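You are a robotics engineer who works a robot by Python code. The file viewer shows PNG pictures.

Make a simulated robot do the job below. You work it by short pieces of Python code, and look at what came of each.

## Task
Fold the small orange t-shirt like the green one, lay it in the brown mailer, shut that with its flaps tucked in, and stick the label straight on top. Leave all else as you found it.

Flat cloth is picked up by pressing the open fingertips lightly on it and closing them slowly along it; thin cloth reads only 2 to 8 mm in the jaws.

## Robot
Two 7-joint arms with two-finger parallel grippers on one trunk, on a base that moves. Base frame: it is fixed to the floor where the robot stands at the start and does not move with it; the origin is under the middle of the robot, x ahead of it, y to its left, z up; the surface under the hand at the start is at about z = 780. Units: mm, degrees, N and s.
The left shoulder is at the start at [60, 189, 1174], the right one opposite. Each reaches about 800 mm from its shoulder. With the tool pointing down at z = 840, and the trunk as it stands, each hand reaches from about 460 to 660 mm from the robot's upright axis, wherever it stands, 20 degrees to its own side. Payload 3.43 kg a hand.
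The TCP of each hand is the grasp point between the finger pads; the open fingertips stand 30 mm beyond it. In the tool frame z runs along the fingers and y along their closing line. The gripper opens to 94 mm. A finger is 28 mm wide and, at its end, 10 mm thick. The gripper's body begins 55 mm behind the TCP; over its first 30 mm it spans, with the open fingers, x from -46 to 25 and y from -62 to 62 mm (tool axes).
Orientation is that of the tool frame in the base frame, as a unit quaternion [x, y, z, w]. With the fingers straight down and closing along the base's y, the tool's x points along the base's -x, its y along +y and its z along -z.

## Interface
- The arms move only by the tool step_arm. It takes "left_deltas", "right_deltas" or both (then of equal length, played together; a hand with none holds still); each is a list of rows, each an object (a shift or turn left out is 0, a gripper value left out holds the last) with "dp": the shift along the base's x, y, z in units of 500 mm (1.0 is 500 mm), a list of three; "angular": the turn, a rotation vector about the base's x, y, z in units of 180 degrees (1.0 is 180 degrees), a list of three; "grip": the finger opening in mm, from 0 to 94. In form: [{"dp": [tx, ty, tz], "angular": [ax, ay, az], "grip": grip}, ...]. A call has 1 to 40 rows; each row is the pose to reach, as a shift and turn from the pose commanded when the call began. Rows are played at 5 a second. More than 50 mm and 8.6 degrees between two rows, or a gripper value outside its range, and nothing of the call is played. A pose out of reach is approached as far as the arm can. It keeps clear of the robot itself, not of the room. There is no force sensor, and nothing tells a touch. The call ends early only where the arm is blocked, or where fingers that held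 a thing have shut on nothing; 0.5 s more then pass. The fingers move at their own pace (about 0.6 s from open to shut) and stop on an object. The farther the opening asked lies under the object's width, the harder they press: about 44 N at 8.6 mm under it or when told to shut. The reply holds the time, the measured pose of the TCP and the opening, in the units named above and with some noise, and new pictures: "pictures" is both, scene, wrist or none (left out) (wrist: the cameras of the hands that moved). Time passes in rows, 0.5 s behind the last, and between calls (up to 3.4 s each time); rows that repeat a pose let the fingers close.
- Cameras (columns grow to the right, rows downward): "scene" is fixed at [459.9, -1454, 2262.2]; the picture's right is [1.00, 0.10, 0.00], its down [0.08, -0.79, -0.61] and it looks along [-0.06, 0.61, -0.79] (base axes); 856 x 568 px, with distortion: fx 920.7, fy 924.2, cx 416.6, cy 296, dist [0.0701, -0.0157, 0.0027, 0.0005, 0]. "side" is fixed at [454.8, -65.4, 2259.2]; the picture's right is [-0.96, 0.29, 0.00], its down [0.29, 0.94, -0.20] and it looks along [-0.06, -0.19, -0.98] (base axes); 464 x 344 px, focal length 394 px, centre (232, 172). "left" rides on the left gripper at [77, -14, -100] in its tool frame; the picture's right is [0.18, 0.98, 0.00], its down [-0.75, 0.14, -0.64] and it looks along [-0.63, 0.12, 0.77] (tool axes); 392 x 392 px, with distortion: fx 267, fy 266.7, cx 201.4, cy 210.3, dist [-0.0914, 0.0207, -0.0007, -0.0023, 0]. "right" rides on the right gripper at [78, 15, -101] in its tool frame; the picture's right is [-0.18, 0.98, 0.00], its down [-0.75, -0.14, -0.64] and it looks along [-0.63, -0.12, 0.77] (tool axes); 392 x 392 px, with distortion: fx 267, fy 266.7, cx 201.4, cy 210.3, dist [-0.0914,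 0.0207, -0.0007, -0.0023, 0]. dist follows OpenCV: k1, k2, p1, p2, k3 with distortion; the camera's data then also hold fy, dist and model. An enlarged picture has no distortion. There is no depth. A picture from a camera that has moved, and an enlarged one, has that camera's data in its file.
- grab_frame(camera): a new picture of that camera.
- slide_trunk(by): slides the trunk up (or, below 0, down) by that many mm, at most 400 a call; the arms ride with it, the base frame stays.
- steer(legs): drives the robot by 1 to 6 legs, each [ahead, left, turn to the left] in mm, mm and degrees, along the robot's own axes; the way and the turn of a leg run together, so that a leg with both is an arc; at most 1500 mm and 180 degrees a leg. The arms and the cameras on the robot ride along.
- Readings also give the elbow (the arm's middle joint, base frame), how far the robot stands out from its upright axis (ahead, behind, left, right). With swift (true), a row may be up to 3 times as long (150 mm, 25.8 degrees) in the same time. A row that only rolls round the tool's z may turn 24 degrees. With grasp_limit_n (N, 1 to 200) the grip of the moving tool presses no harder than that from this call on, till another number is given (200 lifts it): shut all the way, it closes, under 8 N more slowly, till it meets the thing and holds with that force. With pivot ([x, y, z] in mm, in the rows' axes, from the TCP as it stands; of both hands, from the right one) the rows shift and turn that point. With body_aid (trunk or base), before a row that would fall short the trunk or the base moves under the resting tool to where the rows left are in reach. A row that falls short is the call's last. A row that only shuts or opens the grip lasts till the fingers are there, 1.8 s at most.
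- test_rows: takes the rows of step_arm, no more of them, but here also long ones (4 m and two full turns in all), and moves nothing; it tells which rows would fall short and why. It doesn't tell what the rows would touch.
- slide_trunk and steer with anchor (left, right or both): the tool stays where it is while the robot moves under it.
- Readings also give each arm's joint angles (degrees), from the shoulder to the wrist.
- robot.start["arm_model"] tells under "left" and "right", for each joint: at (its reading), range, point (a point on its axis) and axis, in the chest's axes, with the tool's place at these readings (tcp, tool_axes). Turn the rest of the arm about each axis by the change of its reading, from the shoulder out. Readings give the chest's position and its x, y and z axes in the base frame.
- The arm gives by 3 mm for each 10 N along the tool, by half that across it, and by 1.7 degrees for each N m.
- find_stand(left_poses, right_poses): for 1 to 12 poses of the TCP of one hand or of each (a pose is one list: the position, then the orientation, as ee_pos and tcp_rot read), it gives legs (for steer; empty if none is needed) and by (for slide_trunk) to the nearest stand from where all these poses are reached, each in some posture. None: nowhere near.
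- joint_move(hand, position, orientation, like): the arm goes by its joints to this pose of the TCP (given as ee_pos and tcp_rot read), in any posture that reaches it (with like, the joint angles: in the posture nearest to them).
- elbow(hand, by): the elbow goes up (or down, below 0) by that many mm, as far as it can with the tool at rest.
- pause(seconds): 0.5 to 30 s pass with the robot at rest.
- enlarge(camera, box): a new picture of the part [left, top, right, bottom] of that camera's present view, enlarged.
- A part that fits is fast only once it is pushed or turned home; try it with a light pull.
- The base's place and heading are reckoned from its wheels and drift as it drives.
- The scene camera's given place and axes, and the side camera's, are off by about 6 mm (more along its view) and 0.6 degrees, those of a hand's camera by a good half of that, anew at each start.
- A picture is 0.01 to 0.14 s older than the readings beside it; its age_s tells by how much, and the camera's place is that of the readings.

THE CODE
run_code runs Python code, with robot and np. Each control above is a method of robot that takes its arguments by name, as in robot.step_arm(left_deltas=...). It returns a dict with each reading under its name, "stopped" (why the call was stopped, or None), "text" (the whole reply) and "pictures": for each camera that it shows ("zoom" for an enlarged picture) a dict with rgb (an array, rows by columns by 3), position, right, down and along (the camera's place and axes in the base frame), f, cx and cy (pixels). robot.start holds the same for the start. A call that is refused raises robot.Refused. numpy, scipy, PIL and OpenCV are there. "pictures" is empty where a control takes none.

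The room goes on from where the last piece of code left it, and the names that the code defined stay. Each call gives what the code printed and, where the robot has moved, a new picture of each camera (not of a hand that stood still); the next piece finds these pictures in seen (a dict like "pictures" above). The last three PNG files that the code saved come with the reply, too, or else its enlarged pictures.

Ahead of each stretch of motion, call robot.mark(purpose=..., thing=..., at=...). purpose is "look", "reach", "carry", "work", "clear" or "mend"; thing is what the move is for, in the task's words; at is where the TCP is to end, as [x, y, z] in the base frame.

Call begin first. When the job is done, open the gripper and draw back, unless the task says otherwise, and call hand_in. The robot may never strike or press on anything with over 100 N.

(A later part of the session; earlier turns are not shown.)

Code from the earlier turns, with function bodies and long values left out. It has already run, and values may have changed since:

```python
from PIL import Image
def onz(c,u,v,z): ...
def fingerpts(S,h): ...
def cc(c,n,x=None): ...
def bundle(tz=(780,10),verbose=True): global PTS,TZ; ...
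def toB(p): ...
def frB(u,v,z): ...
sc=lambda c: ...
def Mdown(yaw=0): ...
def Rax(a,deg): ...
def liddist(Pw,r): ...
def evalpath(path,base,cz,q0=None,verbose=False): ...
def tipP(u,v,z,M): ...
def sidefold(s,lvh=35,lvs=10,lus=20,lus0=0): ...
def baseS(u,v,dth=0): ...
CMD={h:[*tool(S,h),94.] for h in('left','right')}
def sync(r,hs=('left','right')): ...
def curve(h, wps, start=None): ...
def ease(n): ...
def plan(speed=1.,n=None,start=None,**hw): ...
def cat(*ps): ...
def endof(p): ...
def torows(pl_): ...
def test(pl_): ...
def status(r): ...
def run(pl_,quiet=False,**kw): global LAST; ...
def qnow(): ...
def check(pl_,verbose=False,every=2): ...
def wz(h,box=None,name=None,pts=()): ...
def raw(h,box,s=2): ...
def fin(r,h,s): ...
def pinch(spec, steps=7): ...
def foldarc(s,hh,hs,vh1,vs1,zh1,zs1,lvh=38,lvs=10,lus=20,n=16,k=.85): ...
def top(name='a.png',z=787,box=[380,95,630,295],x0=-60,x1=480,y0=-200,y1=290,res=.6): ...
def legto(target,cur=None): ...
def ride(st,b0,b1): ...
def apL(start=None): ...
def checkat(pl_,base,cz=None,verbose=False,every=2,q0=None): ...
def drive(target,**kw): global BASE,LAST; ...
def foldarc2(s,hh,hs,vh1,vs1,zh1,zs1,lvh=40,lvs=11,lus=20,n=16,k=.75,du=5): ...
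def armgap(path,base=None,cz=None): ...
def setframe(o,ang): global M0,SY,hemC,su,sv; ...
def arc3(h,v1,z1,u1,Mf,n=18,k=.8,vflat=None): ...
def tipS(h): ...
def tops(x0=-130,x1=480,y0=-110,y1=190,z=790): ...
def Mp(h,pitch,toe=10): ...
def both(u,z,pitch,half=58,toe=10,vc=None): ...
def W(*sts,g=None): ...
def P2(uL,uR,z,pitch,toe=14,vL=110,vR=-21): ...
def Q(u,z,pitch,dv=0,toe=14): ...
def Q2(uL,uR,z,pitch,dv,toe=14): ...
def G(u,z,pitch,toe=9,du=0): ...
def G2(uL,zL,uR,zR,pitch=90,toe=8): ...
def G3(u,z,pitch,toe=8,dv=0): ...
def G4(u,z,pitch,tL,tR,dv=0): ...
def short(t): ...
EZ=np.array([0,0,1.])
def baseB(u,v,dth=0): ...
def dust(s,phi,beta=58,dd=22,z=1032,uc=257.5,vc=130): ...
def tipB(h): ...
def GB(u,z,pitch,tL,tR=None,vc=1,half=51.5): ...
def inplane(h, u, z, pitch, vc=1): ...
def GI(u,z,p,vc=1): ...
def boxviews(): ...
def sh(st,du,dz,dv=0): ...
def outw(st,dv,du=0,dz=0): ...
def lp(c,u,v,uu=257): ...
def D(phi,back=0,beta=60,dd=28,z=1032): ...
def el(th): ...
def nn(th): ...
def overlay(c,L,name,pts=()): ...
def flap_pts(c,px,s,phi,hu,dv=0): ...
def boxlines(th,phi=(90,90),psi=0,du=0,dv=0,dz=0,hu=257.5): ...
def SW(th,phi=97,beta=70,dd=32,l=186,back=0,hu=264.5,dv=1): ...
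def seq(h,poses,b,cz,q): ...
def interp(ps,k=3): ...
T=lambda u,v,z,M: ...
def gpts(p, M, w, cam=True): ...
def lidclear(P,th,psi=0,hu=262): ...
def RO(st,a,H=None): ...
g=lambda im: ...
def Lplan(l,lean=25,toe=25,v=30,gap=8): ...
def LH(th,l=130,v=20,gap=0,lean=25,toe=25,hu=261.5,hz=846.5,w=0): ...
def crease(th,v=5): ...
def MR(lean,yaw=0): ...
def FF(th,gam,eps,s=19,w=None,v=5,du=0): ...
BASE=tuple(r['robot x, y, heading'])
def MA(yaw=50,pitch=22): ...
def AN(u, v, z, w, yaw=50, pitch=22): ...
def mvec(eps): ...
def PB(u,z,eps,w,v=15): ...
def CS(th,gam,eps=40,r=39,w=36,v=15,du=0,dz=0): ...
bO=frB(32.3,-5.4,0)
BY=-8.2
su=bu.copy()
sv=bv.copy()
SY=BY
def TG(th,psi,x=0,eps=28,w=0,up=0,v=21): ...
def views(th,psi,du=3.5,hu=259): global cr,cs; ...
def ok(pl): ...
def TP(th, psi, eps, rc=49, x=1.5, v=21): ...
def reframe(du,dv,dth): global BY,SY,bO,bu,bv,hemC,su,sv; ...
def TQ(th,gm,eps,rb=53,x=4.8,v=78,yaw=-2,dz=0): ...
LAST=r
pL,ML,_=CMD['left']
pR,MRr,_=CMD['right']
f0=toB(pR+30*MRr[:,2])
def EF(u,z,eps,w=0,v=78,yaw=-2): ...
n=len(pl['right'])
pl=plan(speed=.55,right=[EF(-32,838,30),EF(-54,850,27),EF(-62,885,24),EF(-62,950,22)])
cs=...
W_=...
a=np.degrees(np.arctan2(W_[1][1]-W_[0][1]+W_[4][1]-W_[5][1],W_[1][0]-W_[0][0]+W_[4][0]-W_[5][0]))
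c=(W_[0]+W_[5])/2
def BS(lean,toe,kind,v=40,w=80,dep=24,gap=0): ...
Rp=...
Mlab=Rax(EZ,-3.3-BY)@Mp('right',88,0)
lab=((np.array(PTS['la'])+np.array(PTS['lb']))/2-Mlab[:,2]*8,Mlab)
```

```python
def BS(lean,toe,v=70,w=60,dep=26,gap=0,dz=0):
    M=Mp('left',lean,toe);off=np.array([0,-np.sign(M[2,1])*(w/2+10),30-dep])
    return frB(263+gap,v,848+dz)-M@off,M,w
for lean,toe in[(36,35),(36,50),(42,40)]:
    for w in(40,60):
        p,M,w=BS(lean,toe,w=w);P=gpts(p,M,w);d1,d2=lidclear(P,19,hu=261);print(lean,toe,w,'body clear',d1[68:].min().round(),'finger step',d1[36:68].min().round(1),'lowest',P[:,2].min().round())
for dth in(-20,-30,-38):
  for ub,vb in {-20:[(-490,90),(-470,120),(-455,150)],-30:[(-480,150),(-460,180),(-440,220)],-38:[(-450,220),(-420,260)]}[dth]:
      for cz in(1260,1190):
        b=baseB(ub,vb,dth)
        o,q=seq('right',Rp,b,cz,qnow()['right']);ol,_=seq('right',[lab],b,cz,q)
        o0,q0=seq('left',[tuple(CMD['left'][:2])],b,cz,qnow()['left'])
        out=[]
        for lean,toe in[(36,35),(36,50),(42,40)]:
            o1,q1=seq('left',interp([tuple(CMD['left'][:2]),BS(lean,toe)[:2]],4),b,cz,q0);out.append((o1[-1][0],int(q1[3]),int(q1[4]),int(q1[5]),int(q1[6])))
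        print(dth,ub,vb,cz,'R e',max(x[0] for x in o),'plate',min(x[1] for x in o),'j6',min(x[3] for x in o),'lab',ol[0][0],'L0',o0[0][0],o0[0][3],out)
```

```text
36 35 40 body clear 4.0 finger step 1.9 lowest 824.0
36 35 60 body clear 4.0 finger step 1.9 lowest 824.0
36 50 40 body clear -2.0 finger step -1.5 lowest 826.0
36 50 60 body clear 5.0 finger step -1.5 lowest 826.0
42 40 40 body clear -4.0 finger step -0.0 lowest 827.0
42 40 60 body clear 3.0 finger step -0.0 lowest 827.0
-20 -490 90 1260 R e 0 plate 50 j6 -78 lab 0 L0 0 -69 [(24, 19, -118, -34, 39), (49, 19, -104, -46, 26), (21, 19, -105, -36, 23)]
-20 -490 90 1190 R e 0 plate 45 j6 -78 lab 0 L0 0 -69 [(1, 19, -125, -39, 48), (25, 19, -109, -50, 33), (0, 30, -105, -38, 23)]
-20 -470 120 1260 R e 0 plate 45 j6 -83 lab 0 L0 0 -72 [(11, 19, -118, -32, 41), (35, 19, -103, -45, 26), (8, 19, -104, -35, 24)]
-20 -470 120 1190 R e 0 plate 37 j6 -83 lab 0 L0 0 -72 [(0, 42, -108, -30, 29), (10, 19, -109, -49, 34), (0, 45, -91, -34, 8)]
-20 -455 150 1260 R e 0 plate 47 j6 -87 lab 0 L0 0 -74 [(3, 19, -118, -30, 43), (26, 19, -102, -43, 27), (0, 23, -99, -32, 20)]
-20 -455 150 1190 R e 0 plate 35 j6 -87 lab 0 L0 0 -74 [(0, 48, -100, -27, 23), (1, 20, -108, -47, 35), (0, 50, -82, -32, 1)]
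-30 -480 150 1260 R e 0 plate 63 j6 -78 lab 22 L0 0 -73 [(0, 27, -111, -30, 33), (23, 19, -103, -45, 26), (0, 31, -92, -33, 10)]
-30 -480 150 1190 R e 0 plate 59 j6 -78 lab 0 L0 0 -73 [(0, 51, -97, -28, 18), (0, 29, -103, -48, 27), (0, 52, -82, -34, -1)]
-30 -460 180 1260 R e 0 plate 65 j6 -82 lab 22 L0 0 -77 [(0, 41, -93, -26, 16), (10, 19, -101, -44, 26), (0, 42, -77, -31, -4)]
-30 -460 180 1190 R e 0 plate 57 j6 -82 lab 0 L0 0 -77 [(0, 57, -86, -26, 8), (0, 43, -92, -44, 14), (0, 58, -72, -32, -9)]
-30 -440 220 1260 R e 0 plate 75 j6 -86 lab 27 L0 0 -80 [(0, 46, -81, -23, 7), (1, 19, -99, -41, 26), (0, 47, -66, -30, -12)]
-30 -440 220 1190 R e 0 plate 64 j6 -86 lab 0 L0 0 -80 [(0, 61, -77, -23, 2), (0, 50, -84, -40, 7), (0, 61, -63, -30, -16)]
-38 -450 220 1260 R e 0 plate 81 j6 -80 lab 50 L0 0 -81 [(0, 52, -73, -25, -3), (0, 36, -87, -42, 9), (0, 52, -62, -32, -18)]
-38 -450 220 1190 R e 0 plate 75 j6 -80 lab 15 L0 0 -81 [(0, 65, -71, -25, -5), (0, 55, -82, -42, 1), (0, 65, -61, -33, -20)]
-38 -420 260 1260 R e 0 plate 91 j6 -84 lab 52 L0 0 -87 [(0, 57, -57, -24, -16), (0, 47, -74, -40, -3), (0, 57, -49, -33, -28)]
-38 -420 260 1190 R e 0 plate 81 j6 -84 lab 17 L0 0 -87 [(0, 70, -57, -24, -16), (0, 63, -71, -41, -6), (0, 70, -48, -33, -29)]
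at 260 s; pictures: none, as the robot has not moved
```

```python
print([toB(p).round(1) for p in fingerpts(LAST,'left')])
pl=plan(n=5,left=[AN(70,137,852,54,52,27),AN(70,140,857,52,52,35)])
for p,M,w in pl['left']:
    print([toB(p+M@np.array([x,s*(w/2),30])).round() for x in(-14,) for s in(-1,1)],end=' ')
robot.mark(purpose='mend',thing='mailer lid, kept from springing open',at=pl['left'][-1][0].tolist())
if ok(pl):
    r=run(pl)
    r=robot.slide_trunk(by=-150,anchor='both');LAST=r;status(r)
    print([l for l in r['text'].split('\n') if 'reach' in l or 'short' in l or 'trunk' in l])
    cs=sc(raw('scene',[310,250,540,460],1));overlay(cs,boxlines(19,(89,89),29),'c.png',fingerpts(LAST,'left'))
```

```text
[array([ 69.2, 133.6, 859.2]), array([ 67.1, 136.5, 849.8]), array([ 80.5, 117.4, 911.7]), array([ 82.6, 114.5, 921. ]), array([ 91.8, 150.1, 859.4]), array([ 89.8, 153. , 850. ]), array([103.2, 133.9, 911.9]), array([105.2, 131. , 921.2])]
[array([ 69., 134., 860.]), array([ 81., 117., 911.])] [array([ 70., 136., 860.]), array([ 84., 118., 910.])] [array([ 70., 139., 862.]), array([ 87., 117., 908.])] [array([ 70., 140., 864.]), array([ 88., 117., 908.])] [array([ 70., 140., 865.]), array([ 88., 116., 908.])] left pos [ 375.1 -344.9  900.6] meas-cmd [-1.1 -0.1 -3.1] rot 0.7 w 53.1 q [12.0, 97.8, 13.5, 40.2, -83.8, -45.3, -54.3]
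right pos [ 199.4 -403.1  961.4] meas-cmd [1.8 1.8 0.2] rot 0.1 w 0.0 q [-52.0, 69.7, 46.8, 60.6, 51.3, -66.3, -92.2]
t 261.4 chest [-255.0, -399.6, 1353.7] base [-258.0, -400.5, -9.3] stopped None
left pos [ 375.6 -344.7  901.6] meas-cmd [-0.6  0.1 -2.1] rot 0.7 w 53.1 q [12.0, 95.9, 11.2, 46.0, -82.1, -45.5, -56.6]
right pos [ 199.7 -403.5  962.3] meas-cmd [2.1 1.4 1.1] rot 0.1 w 0.0 q [-51.9, 66.7, 48.4, 61.8, 51.3, -66.2, -92.4]
t 263.5 chest [-255.2, -399.7, 1344.2] base [-258.0, -400.5, -9.3] stopped None
['right hand out of reach, approached as far as the arm can: row 1', 'trunk travel left (down, up): [-916.0, 74.0]']
at 264 s; pictures: scene, left, side, c.png
```

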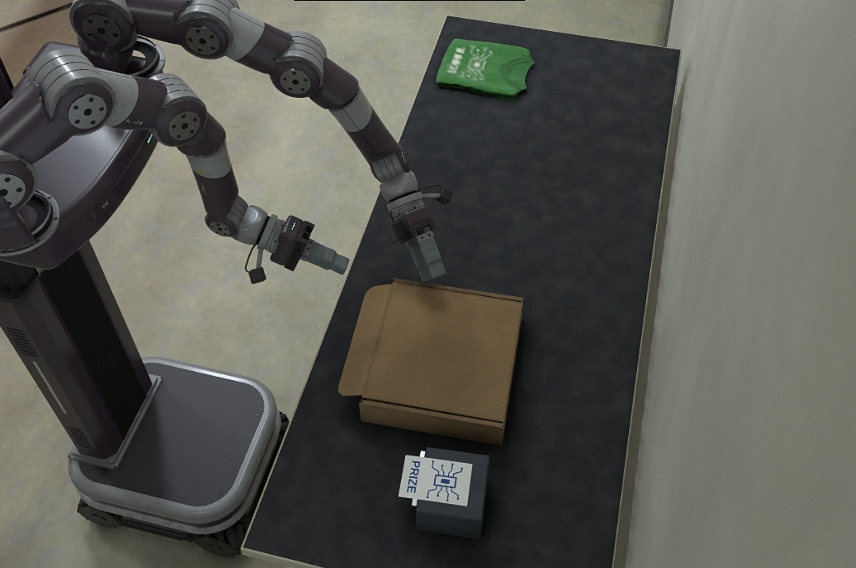

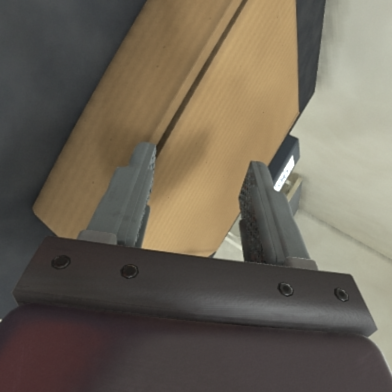

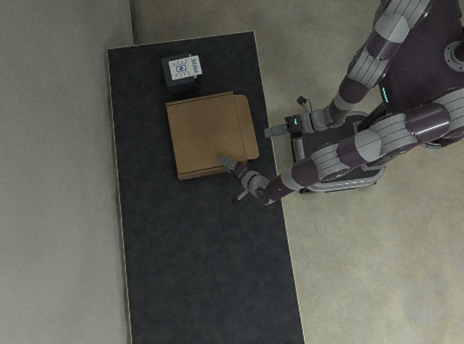

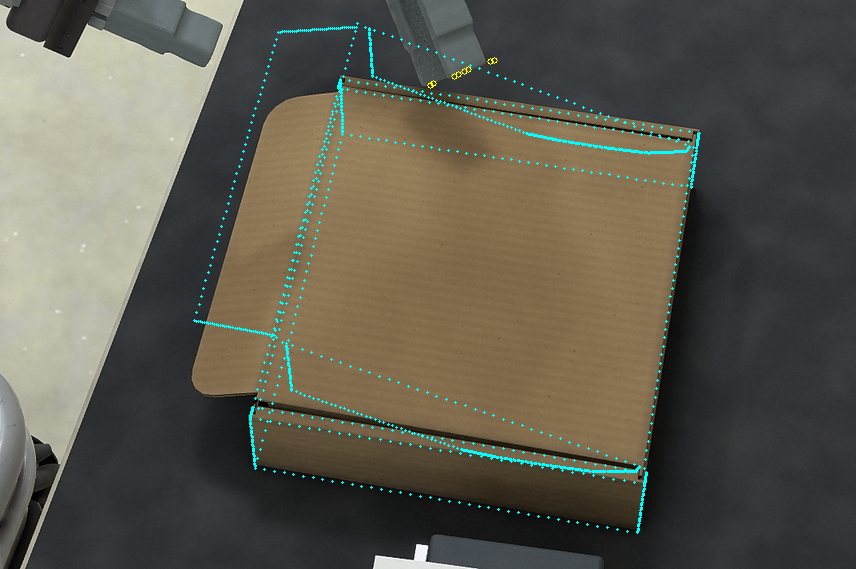

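```python
reframe(-1,-.5,0)
Rp=[EF(-75,850,28)[:2],EF(-34,808,28)[:2],EF(-28,895,20)[:2],EF(-50,905,15)[:2],EF(-15,870,15)[:2],EF(8,872,35)[:2],EF(6,848,48)[:2]]
Mlab=Rax(EZ,-3.3-BY)@Mp('right',88,0);lab=((np.array(PTS['la'])+np.array(PTS['lb']))/2-Mlab[:,2]*8,Mlab)
LA=AN(70,134,840,52,50,24)[:2]
for dth,ub,vb in[(-20,-480,130),(-24,-470,160),(-28,-465,170),(-28,-455,190),(-30,-460,200)]:
      for cz in(1230,1190):
        b=baseB(ub,vb,dth)
        o,q=seq('right',Rp,b,cz,qnow()['right']);ol,_=seq('right',[lab],b,cz,q)
        o0,q0=seq('left',[LA],b,cz,qnow()['left'])
        o1,q1=seq('left',interp([LA,BS(36,38,v=80)[:2]],4),b,cz,q0)
        w=evalpath([{'left':LA,'right':x} for x in Rp],b,cz,{'left':q0,'right':q})
        print(dth,ub,vb,cz,'R',[x[1] for x in o],max(x[0] for x in o),'j6',min(x[3] for x in o),'lab',ol[0][0],'L',q0.round(),o1[-1][0],q1[3:].round(),w['arms'])
```

```text
-20 -480 130 1230 R [-6, 32, 23, -1, 31, 73, 98] 0 j6 -81 lab 0 L [ 22.  63.  36.  84. -51. -68. -93.] 12 [  20. -118.  -37.   42.] 48
-20 -480 130 1190 R [-6, 31, 19, -4, 29, 77, 103] 0 j6 -80 lab 0 L [ 22.  56.  36.  92. -51. -68. -93.] 0 [  24. -119.  -38.   43.] 48
-24 -470 160 1230 R [-4, 34, 24, 0, 33, 73, 96] 0 j6 -83 lab 0 L [ 22.  62.  38.  87. -46. -71. -96.] 0 [  29. -110.  -33.   34.] 48
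-24 -470 160 1190 R [-6, 31, 19, -4, 30, 76, 102] 0 j6 -83 lab 0 L [ 22.  55.  37.  95. -46. -71. -96.] 0 [  44. -102.  -32.   24.] 48
-28 -465 170 1230 R [-5, 32, 22, -1, 31, 69, 92] 0 j6 -83 lab 0 L [ 26.  62.  40.  89. -45. -73. -98.] 0 [ 43. -96. -31.  17.] 48
-28 -465 170 1190 R [-6, 29, 17, -5, 27, 72, 98] 0 j6 -83 lab 0 L [ 26.  54.  39.  97. -45. -73. -98.] 0 [ 52. -93. -31.  14.] 48
-28 -455 190 1230 R [-2, 36, 24, 2, 35, 72, 95] 0 j6 -86 lab 2 L [ 21.  61.  40.  91. -40. -75. -99.] 0 [ 46. -90. -29.  13.] 48
-28 -455 190 1190 R [-6, 31, 17, -4, 30, 73, 99] 0 j6 -86 lab 0 L [ 21.  54.  39.  99. -40. -75. -98.] 0 [ 55. -88. -29.  10.] 48
-30 -460 200 1230 R [7, 43, 32, 11, 42, 78, 100] 0 j6 -86 lab 13 L [ 22.  61.  40.  90. -39. -75. -98.] 0 [ 46. -91. -29.  14.] 48
-30 -460 200 1190 R [3, 39, 26, 4, 38, 80, 105] 0 j6 -85 lab 0 L [ 22.  54.  39.  98. -39. -75. -98.] 0 [ 54. -88. -29.  11.] 48
at 264 s; pictures: none, as the robot has not moved
```

```python
tb=baseB(-476,200,-30);DZ=150
def ride(p,M,b0,b1,dz):
    Q=Rax(EZ,b1[2]-b0[2]);return np.array([b1[0],b1[1],0])+Q@(p-np.array([b0[0],b0[1],0]))+EZ*dz,Q@M
pw,Mw=ride(*EF(-68,862,28)[:2],tb,BASE,DZ)
print(toB(pw),legto(tb))
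pl=plan(speed=.9,right=[(pw,Mw,0)]);print(check(pl))
robot.mark(purpose='mend',thing='front flap of the mailer lid',at=EF(-68,862,28)[0].tolist())
if ok(pl):
    r=run(pl)
    r=robot.steer(legs=[legto(tb)],anchor='left');LAST=r;BASE=tuple(r['robot x, y, heading']);status(r)
    print([l for l in r['text'].split('\n') if 'reach' in l or 'short' in l or 'trunk' in l]);print(tb)
```

```text
[-153.9   99.8 1026.1] [24.033573807980982, 176.78231357185953, -26.32174039791894]
{'e': 0, 'plate': 18, 'arms': 73, 'lid': 153}
left pos [ 375.6 -344.7  901.5] meas-cmd [-0.6  0.1 -2.2] rot 0.7 w 53.1 q [12.0, 96.0, 11.1, 45.9, -82.2, -45.5, -56.5]
right pos [ 143.6 -377.7 1026.4] meas-cmd [1.9 1.2 0.3] rot 0.5 w 0.0 q [-47.9, 41.7, 60.0, 85.2, 18.3, -68.4, -87.1]
t 265.2 chest [-255.4, -399.9, 1344.2] base [-258.0, -400.5, -9.3] stopped None
left pos [ 375.  -349.2  902. ] meas-cmd [-1.2 -4.4 -1.7] rot 1.0 w 53.1 q [21.7, 73.2, 40.7, 69.1, -42.4, -56.6, -92.1]
right pos [ 200.1 -407.8 1026.9] meas-cmd [ 58.4 -28.9   0.8] rot 26.8 w 0.0 q [-47.8, 41.6, 60.0, 85.2, 18.2, -68.5, -87.1]
t 269.4 chest [-165.8, -245.8, 1344.1] base [-168.2, -246.1, -36.4] stopped None
['trunk travel left (down, up): [-916.0, 74.0]']
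(np.float64(-169.03665390987973), np.float64(-247.66268698204274), np.float64(-35.62174039791894))
at 269 s; pictures: scene, right, left, side
```

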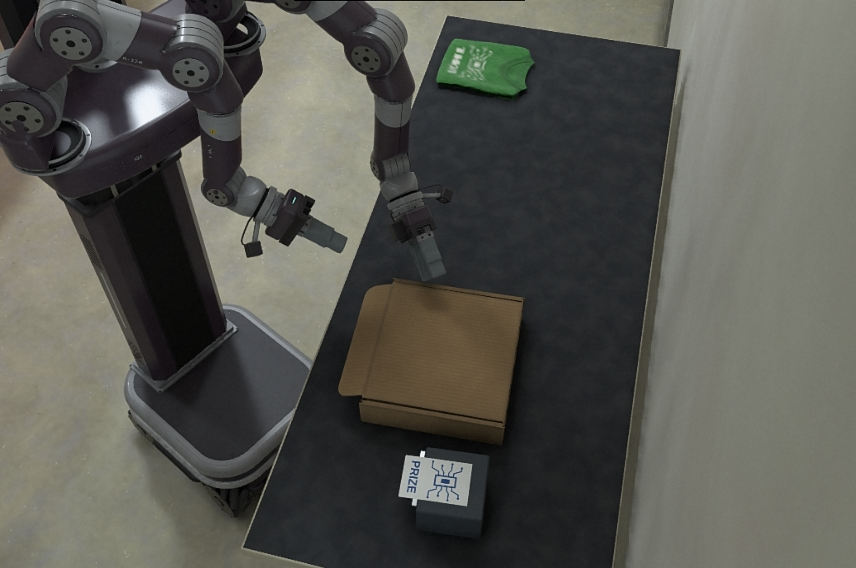

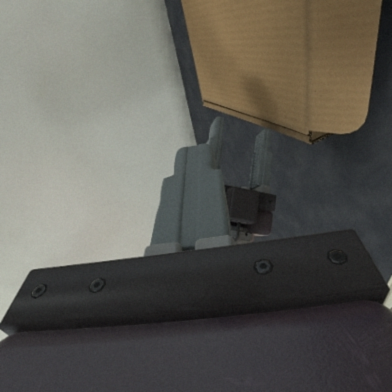

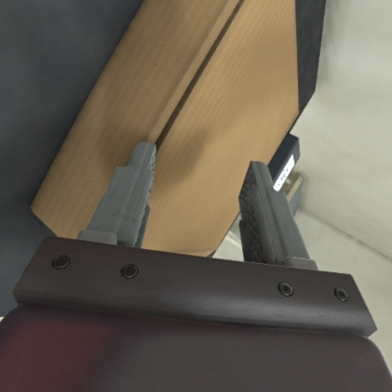

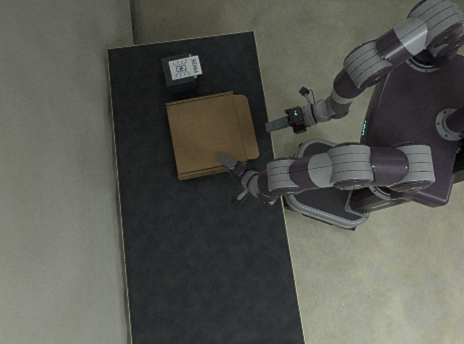

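```python
r=robot.slide_trunk(by=-150,anchor='left');LAST=r;BASE=tuple(r['robot x, y, heading']);sync(r);status(r)
print([l for l in r['text'].split('\n') if 'reach' in l or 'short' in l or 'trunk' in l])
cs=sc(raw('scene',[290,200,540,460],1));overlay(cs,boxlines(1,(89,89),29),'c.png',fingerpts(LAST,'left')+fingerpts(LAST,'right'))
```

```text
left pos [ 375.4 -349.4  903.7] meas-cmd [0. 0. 0.] rot 0.0 w 53.1 q [21.8, 69.7, 40.8, 72.8, -42.3, -56.9, -92.4]
right pos [ 200.3 -407.8  995.9] meas-cmd [0. 0. 0.] rot 0.0 w 0.0 q [-47.8, 44.5, 61.2, 81.2, 18.2, -68.5, -87.1]
t 271.9 chest [-166.0, -246.3, 1329.1] base [-168.3, -246.2, -36.4] stopped None
['right hand out of reach, approached as far as the arm can: row 1', 'trunk travel left (down, up): [-901.0, 89.0]']
at 272 s; pictures: scene, right, side, c.png
```

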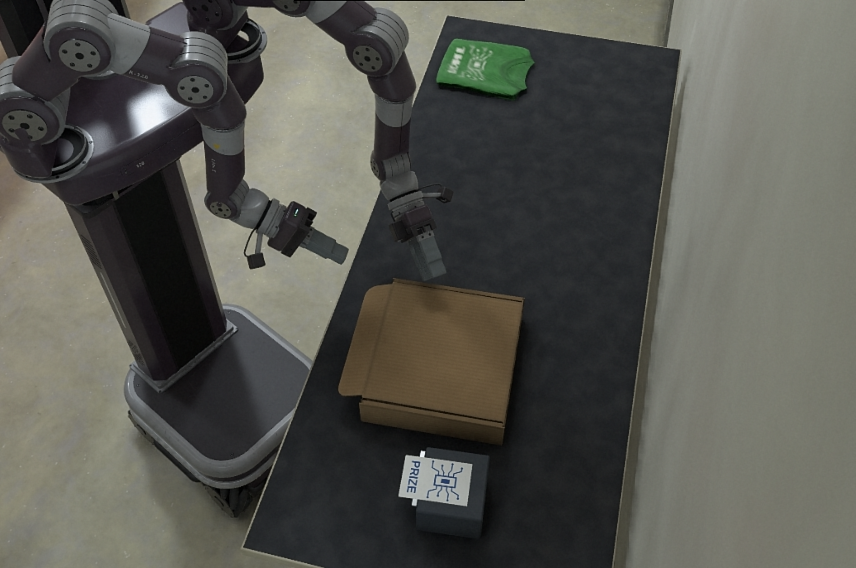

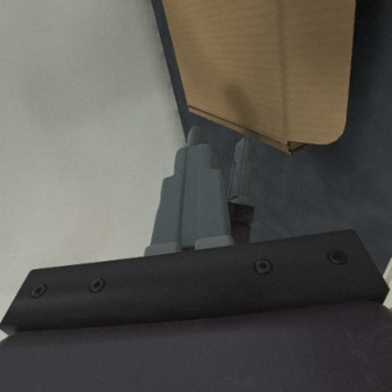

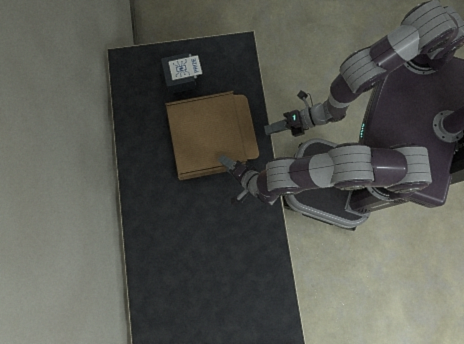

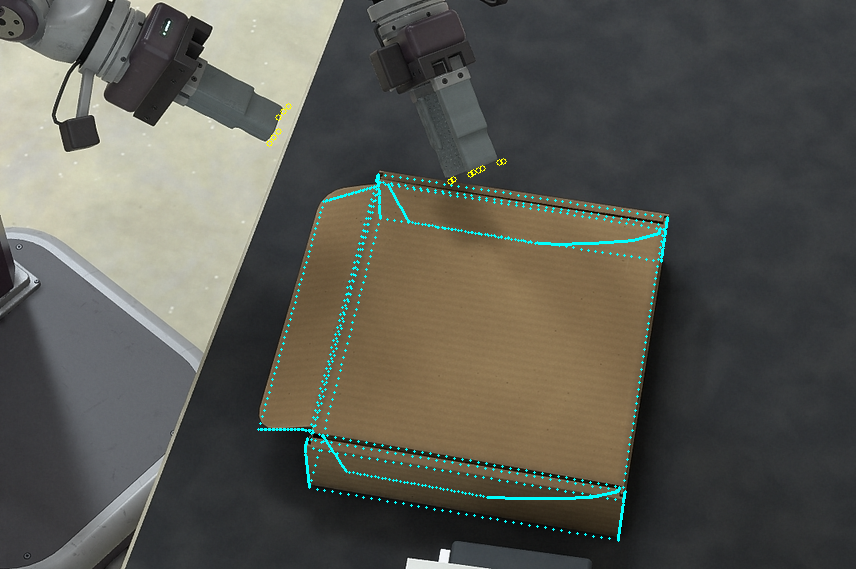

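```python
CMD['left'][2]=54.;CMD['right'][2]=0.
p,M,w=AN(72,137,857+135,54,50,25)
pl=plan(speed=.95,left=[(p,M,w)])
robot.mark(purpose='mend',thing='left side wall of the mailer, to hold the box still',at=AN(72,137,857,54,50,25)[0].tolist())
if ok(pl):
    r=run(pl,quiet=True)
    r=robot.slide_trunk(by=-135);LAST=r;BASE=tuple(r['robot x, y, heading'])
    for h in CMD: CMD[h][0]=CMD[h][0]-EZ*135
    status(r)
    cs=sc(raw('scene',[290,230,540,460],2));overlay(cs,boxlines(1,(89,89),29),'c.png',fingerpts(LAST,'left')+fingerpts(LAST,'right'))
    cl=cc(raw('left',[30,0,330,300]),'left');cl['rgb']=g(cl['rgb']);overlay(cl,boxlines(1,(89,89),29,du=3),'b.png',fingerpts(LAST,'left'))
    cr=cc(raw('right',[60,0,360,300]),'right');cr['rgb']=g(cr['rgb']);overlay(cr,boxlines(1,(89,89),29,du=3),'a.png',fingerpts(LAST,'right'))
```

```text
left pos [ 373.1 -343.   903.5] meas-cmd [0.3 0.1 0.3] rot 0.1 w 53.1 q [24.2, 45.7, 48.3, 90.9, -41.9, -68.7, -93.7]
right pos [ 200.1 -407.5  861.1] meas-cmd [-0.2  0.3  0.2] rot 0.1 w 0.0 q [-47.8, 45.2, 61.9, 79.8, 18.2, -68.3, -87.1]
t 275.6 chest [-166.2, -246.2, 1198.3] base [-168.3, -246.2, -36.4] stopped None
at 276 s; pictures: scene, right, left, side, c.png, b.png, a.png
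```

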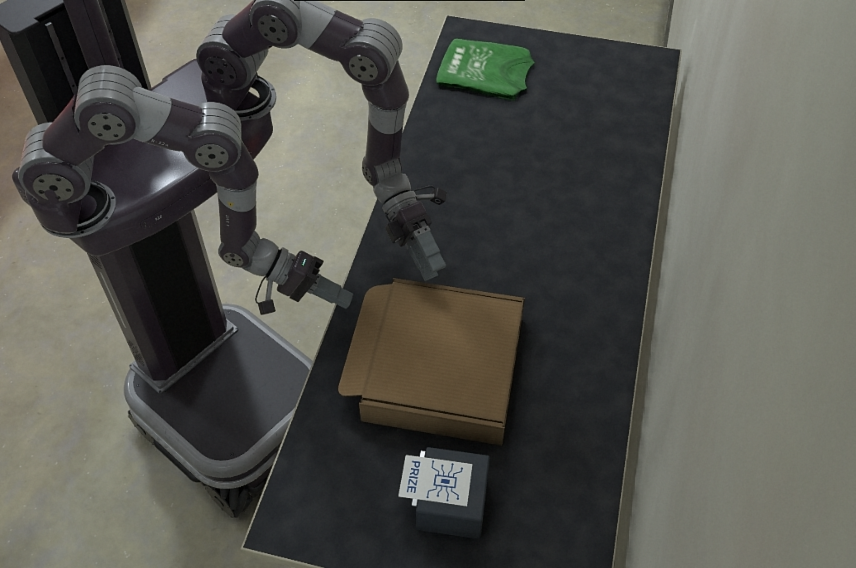

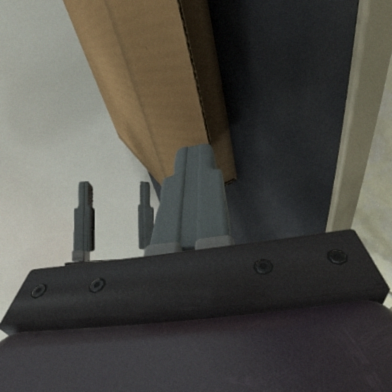

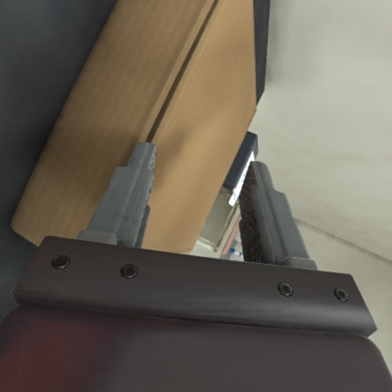

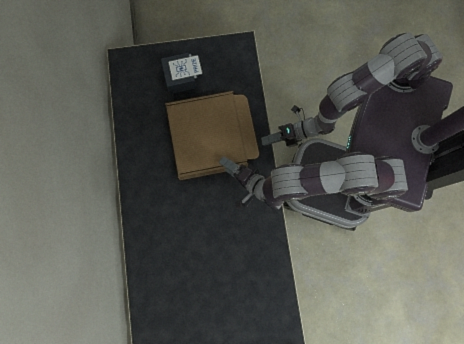

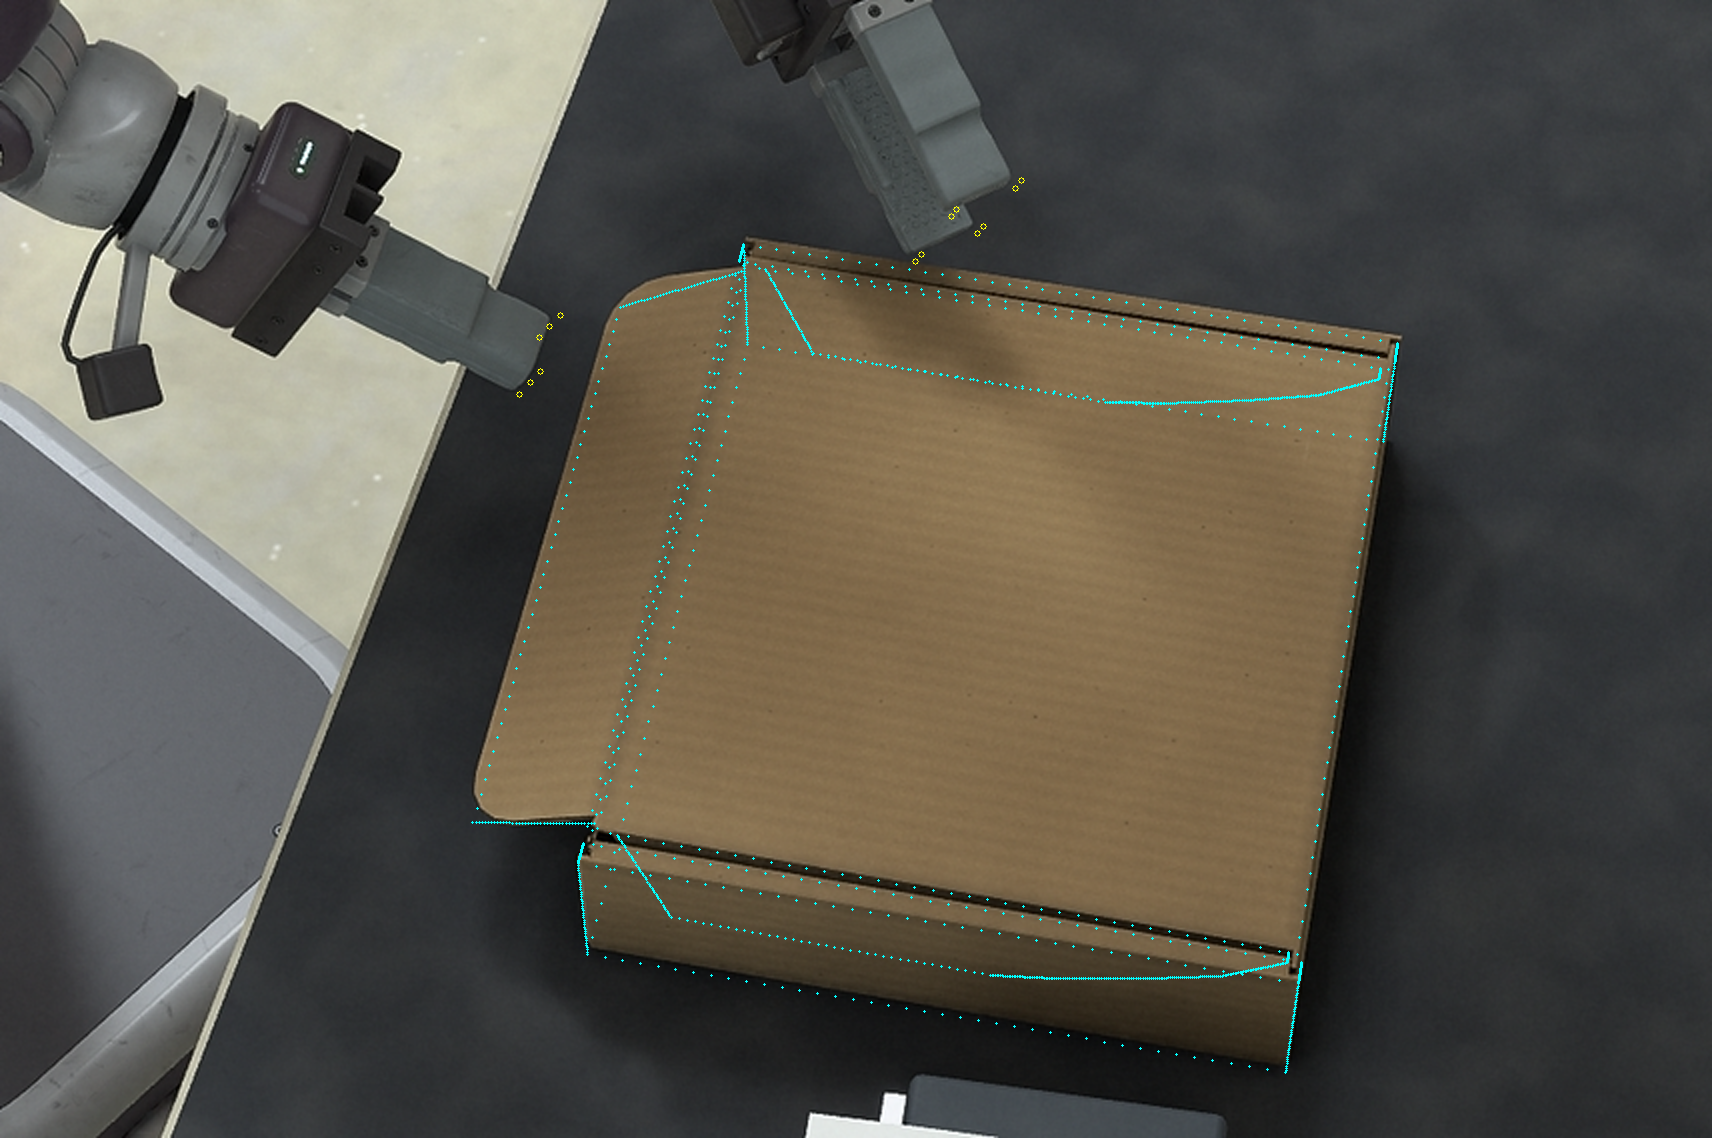

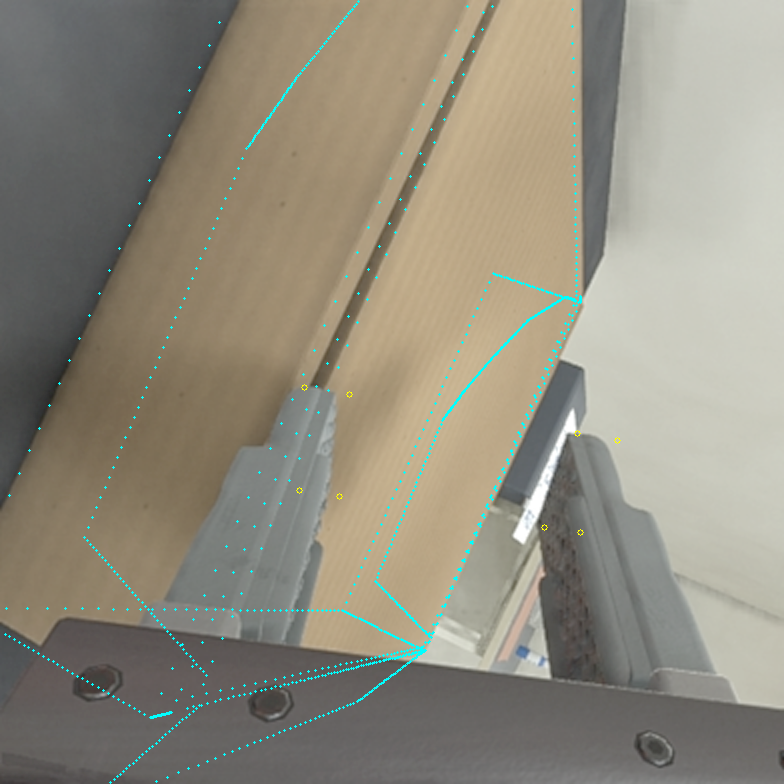

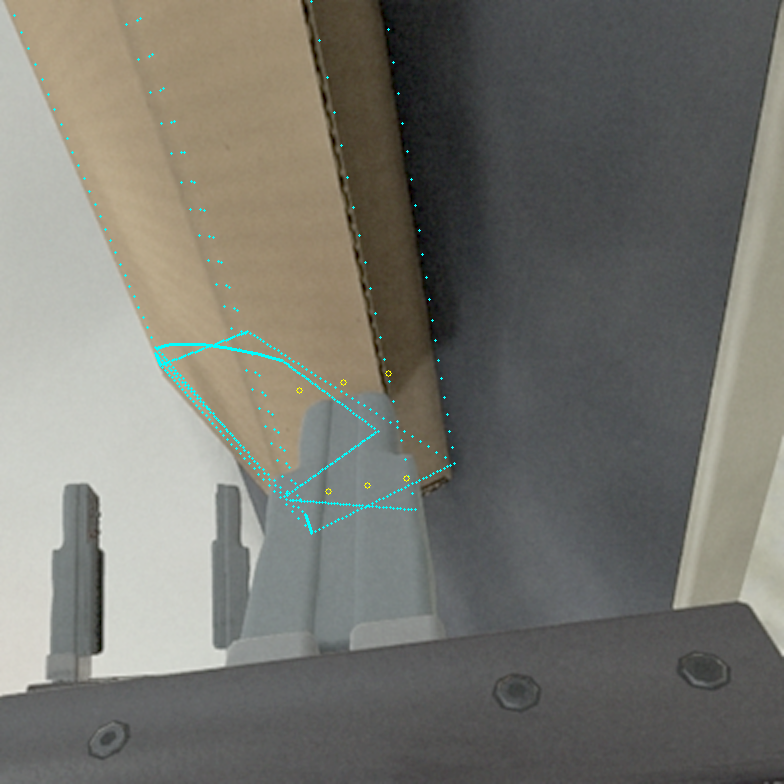

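```python
reframe(.7,2.5,0)
pa=plan(speed=.6,right=[EF(-62,815,28),EF(-50,805,28),EF(-35.5,804,28)]);n=len(pa['right'])
pa['left']=cat(plan(n=3,left=[AN(72,133.5,851,54,50,20)]),{'left':[list(AN(72,133.5,max(841.5,851-4*(i+1)),54,50,20)) for i in range(n-3)]})['left']
pb=plan(speed=.33,start=endof(pa),right=[EF(-36,835,25),EF(-34,865,21),EF(-29,890,18)])
print(n,len(pb['right']),check(pa))
robot.mark(purpose='mend',thing='mailer lid, lifted by its front flap',at=pb['right'][-1][0].tolist())
if ok(pa):
    r=run(pa)
    if not r['stopped'] and ok(pb): r=run(pb)
    views(17,27,hu=257.5)
```

```text
5 8 {'e': 0, 'plate': 25, 'arms': 101, 'lid': 157}
left pos [ 371.7 -340.8  892.4] meas-cmd [0.1 0.8 4.4] rot 0.6 w 51.8 q [25.6, 51.3, 49.7, 85.9, -43.4, -75.5, -95.3]
right pos [ 231.  -406.4  818.1] meas-cmd [-1.1 -0.1  0. ] rot 0.1 w 0.0 q [-46.7, 57.8, 56.7, 67.8, 17.6, -64.2, -89.3]
t 276.9 chest [-167.7, -245.8, 1198.9] base [-168.3, -246.2, -36.4] stopped None
left pos [ 371.8 -340.7  892.3] meas-cmd [0.2 0.9 4.3] rot 0.6 w 52.1 q [25.7, 51.4, 49.6, 85.9, -43.5, -75.5, -95.1]
right pos [ 235.9 -406.4  900.1] meas-cmd [-0.6  0.3  0.8] rot 0.3 w 0.0 q [-47.2, 44.9, 60.9, 76.5, 17.9, -74.4, -89.1]
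t 279.5 chest [-167.7, -245.9, 1198.6] base [-168.3, -246.2, -36.4] stopped None
at 280 s; pictures: scene, right, left, side, c.png, a.png
```

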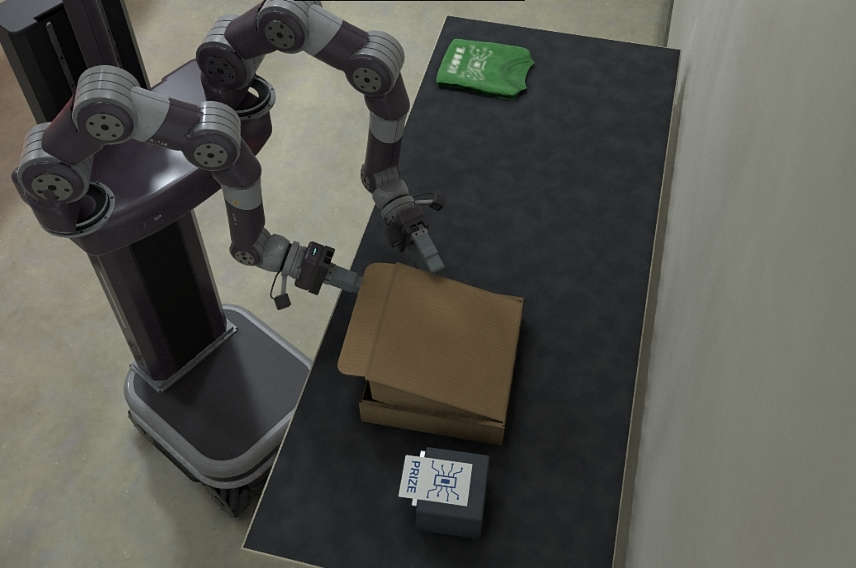

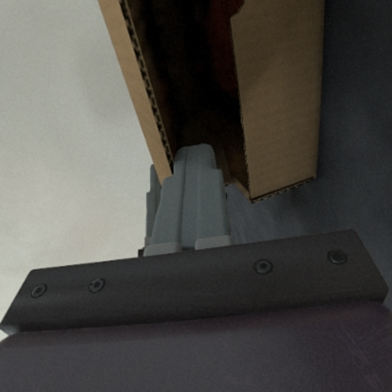

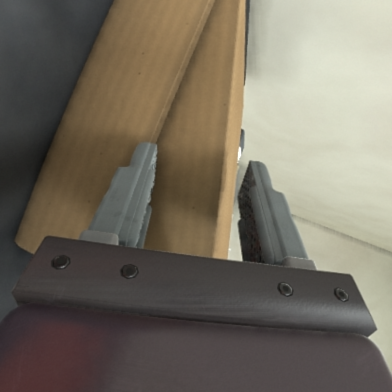

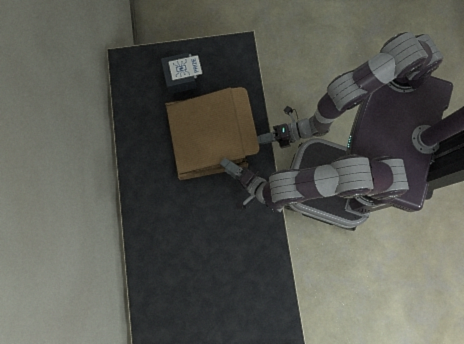

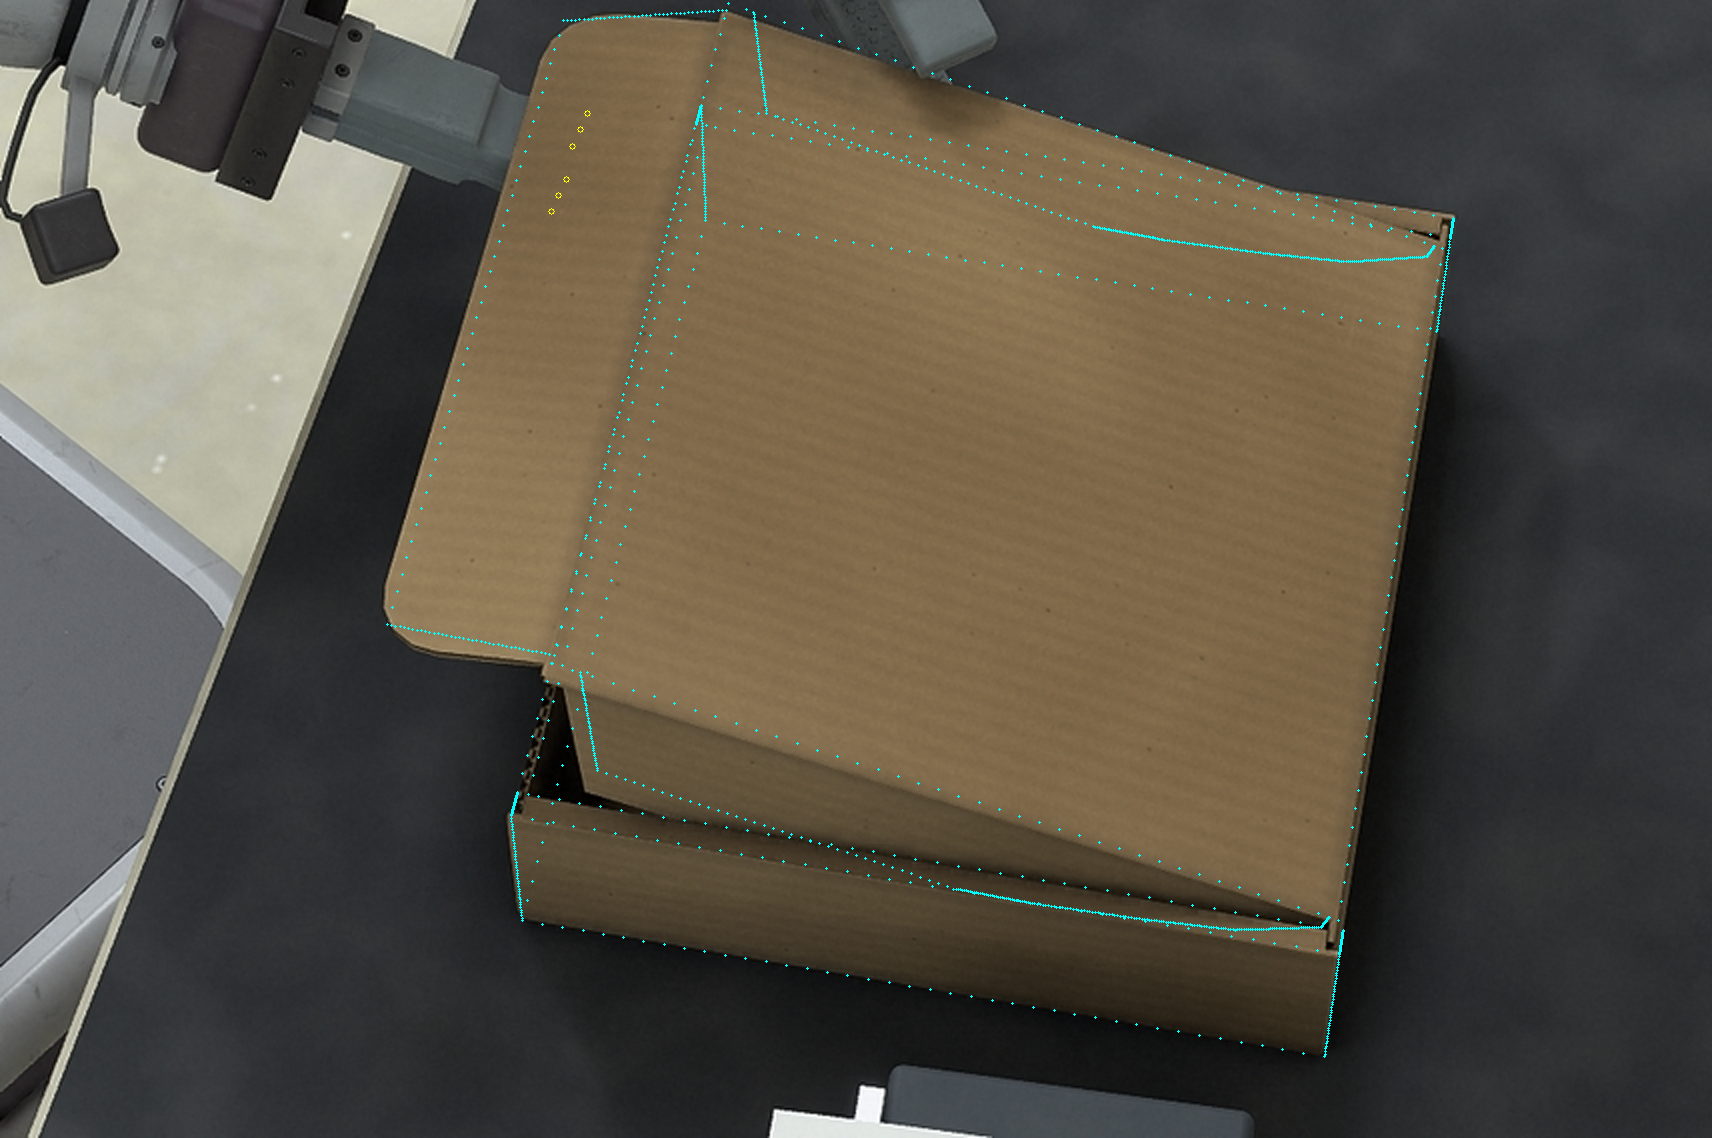

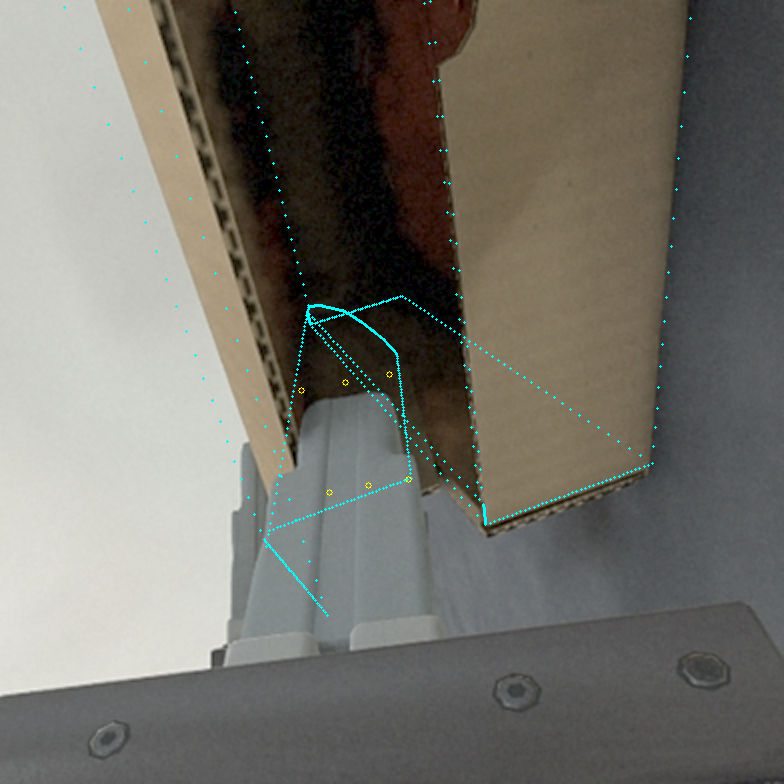

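```python
pl=plan(n=5,right=[EF(-48,896,18),EF(-48,903,16),EF(-45.5,907,15)])
pl['left']=[list(AN(72,133.5,z,54,50,20)) for z in(839.5,838,838,838,838)]
robot.mark(purpose='reach',thing='edge of the front flap of the mailer lid',at=pl['right'][-1][0].tolist())
FL=57.
if ok(pl):
    r=run(pl)
    views(16,26,hu=257.5)
    Image.fromarray(g(raw('right',[130,80,270,220])['rgb'])).save('b.png')
```

```text
left pos [ 371.5 -340.2  891.2] meas-cmd [-0.1  1.4  8.2] rot 1.4 w 51.8 q [26.0, 52.3, 49.5, 85.0, -44.1, -76.1, -94.6]
right pos [ 219.5 -405.1  914.9] meas-cmd [-0.2 -0.1  0.1] rot 0.3 w 0.0 q [-48.2, 42.2, 63.5, 79.2, 18.8, -79.6, -88.1]
t 281.5 chest [-169.4, -245.3, 1198.5] base [-168.3, -246.2, -36.4] stopped None
at 282 s; pictures: scene, right, side, c.png, a.png, b.png
```

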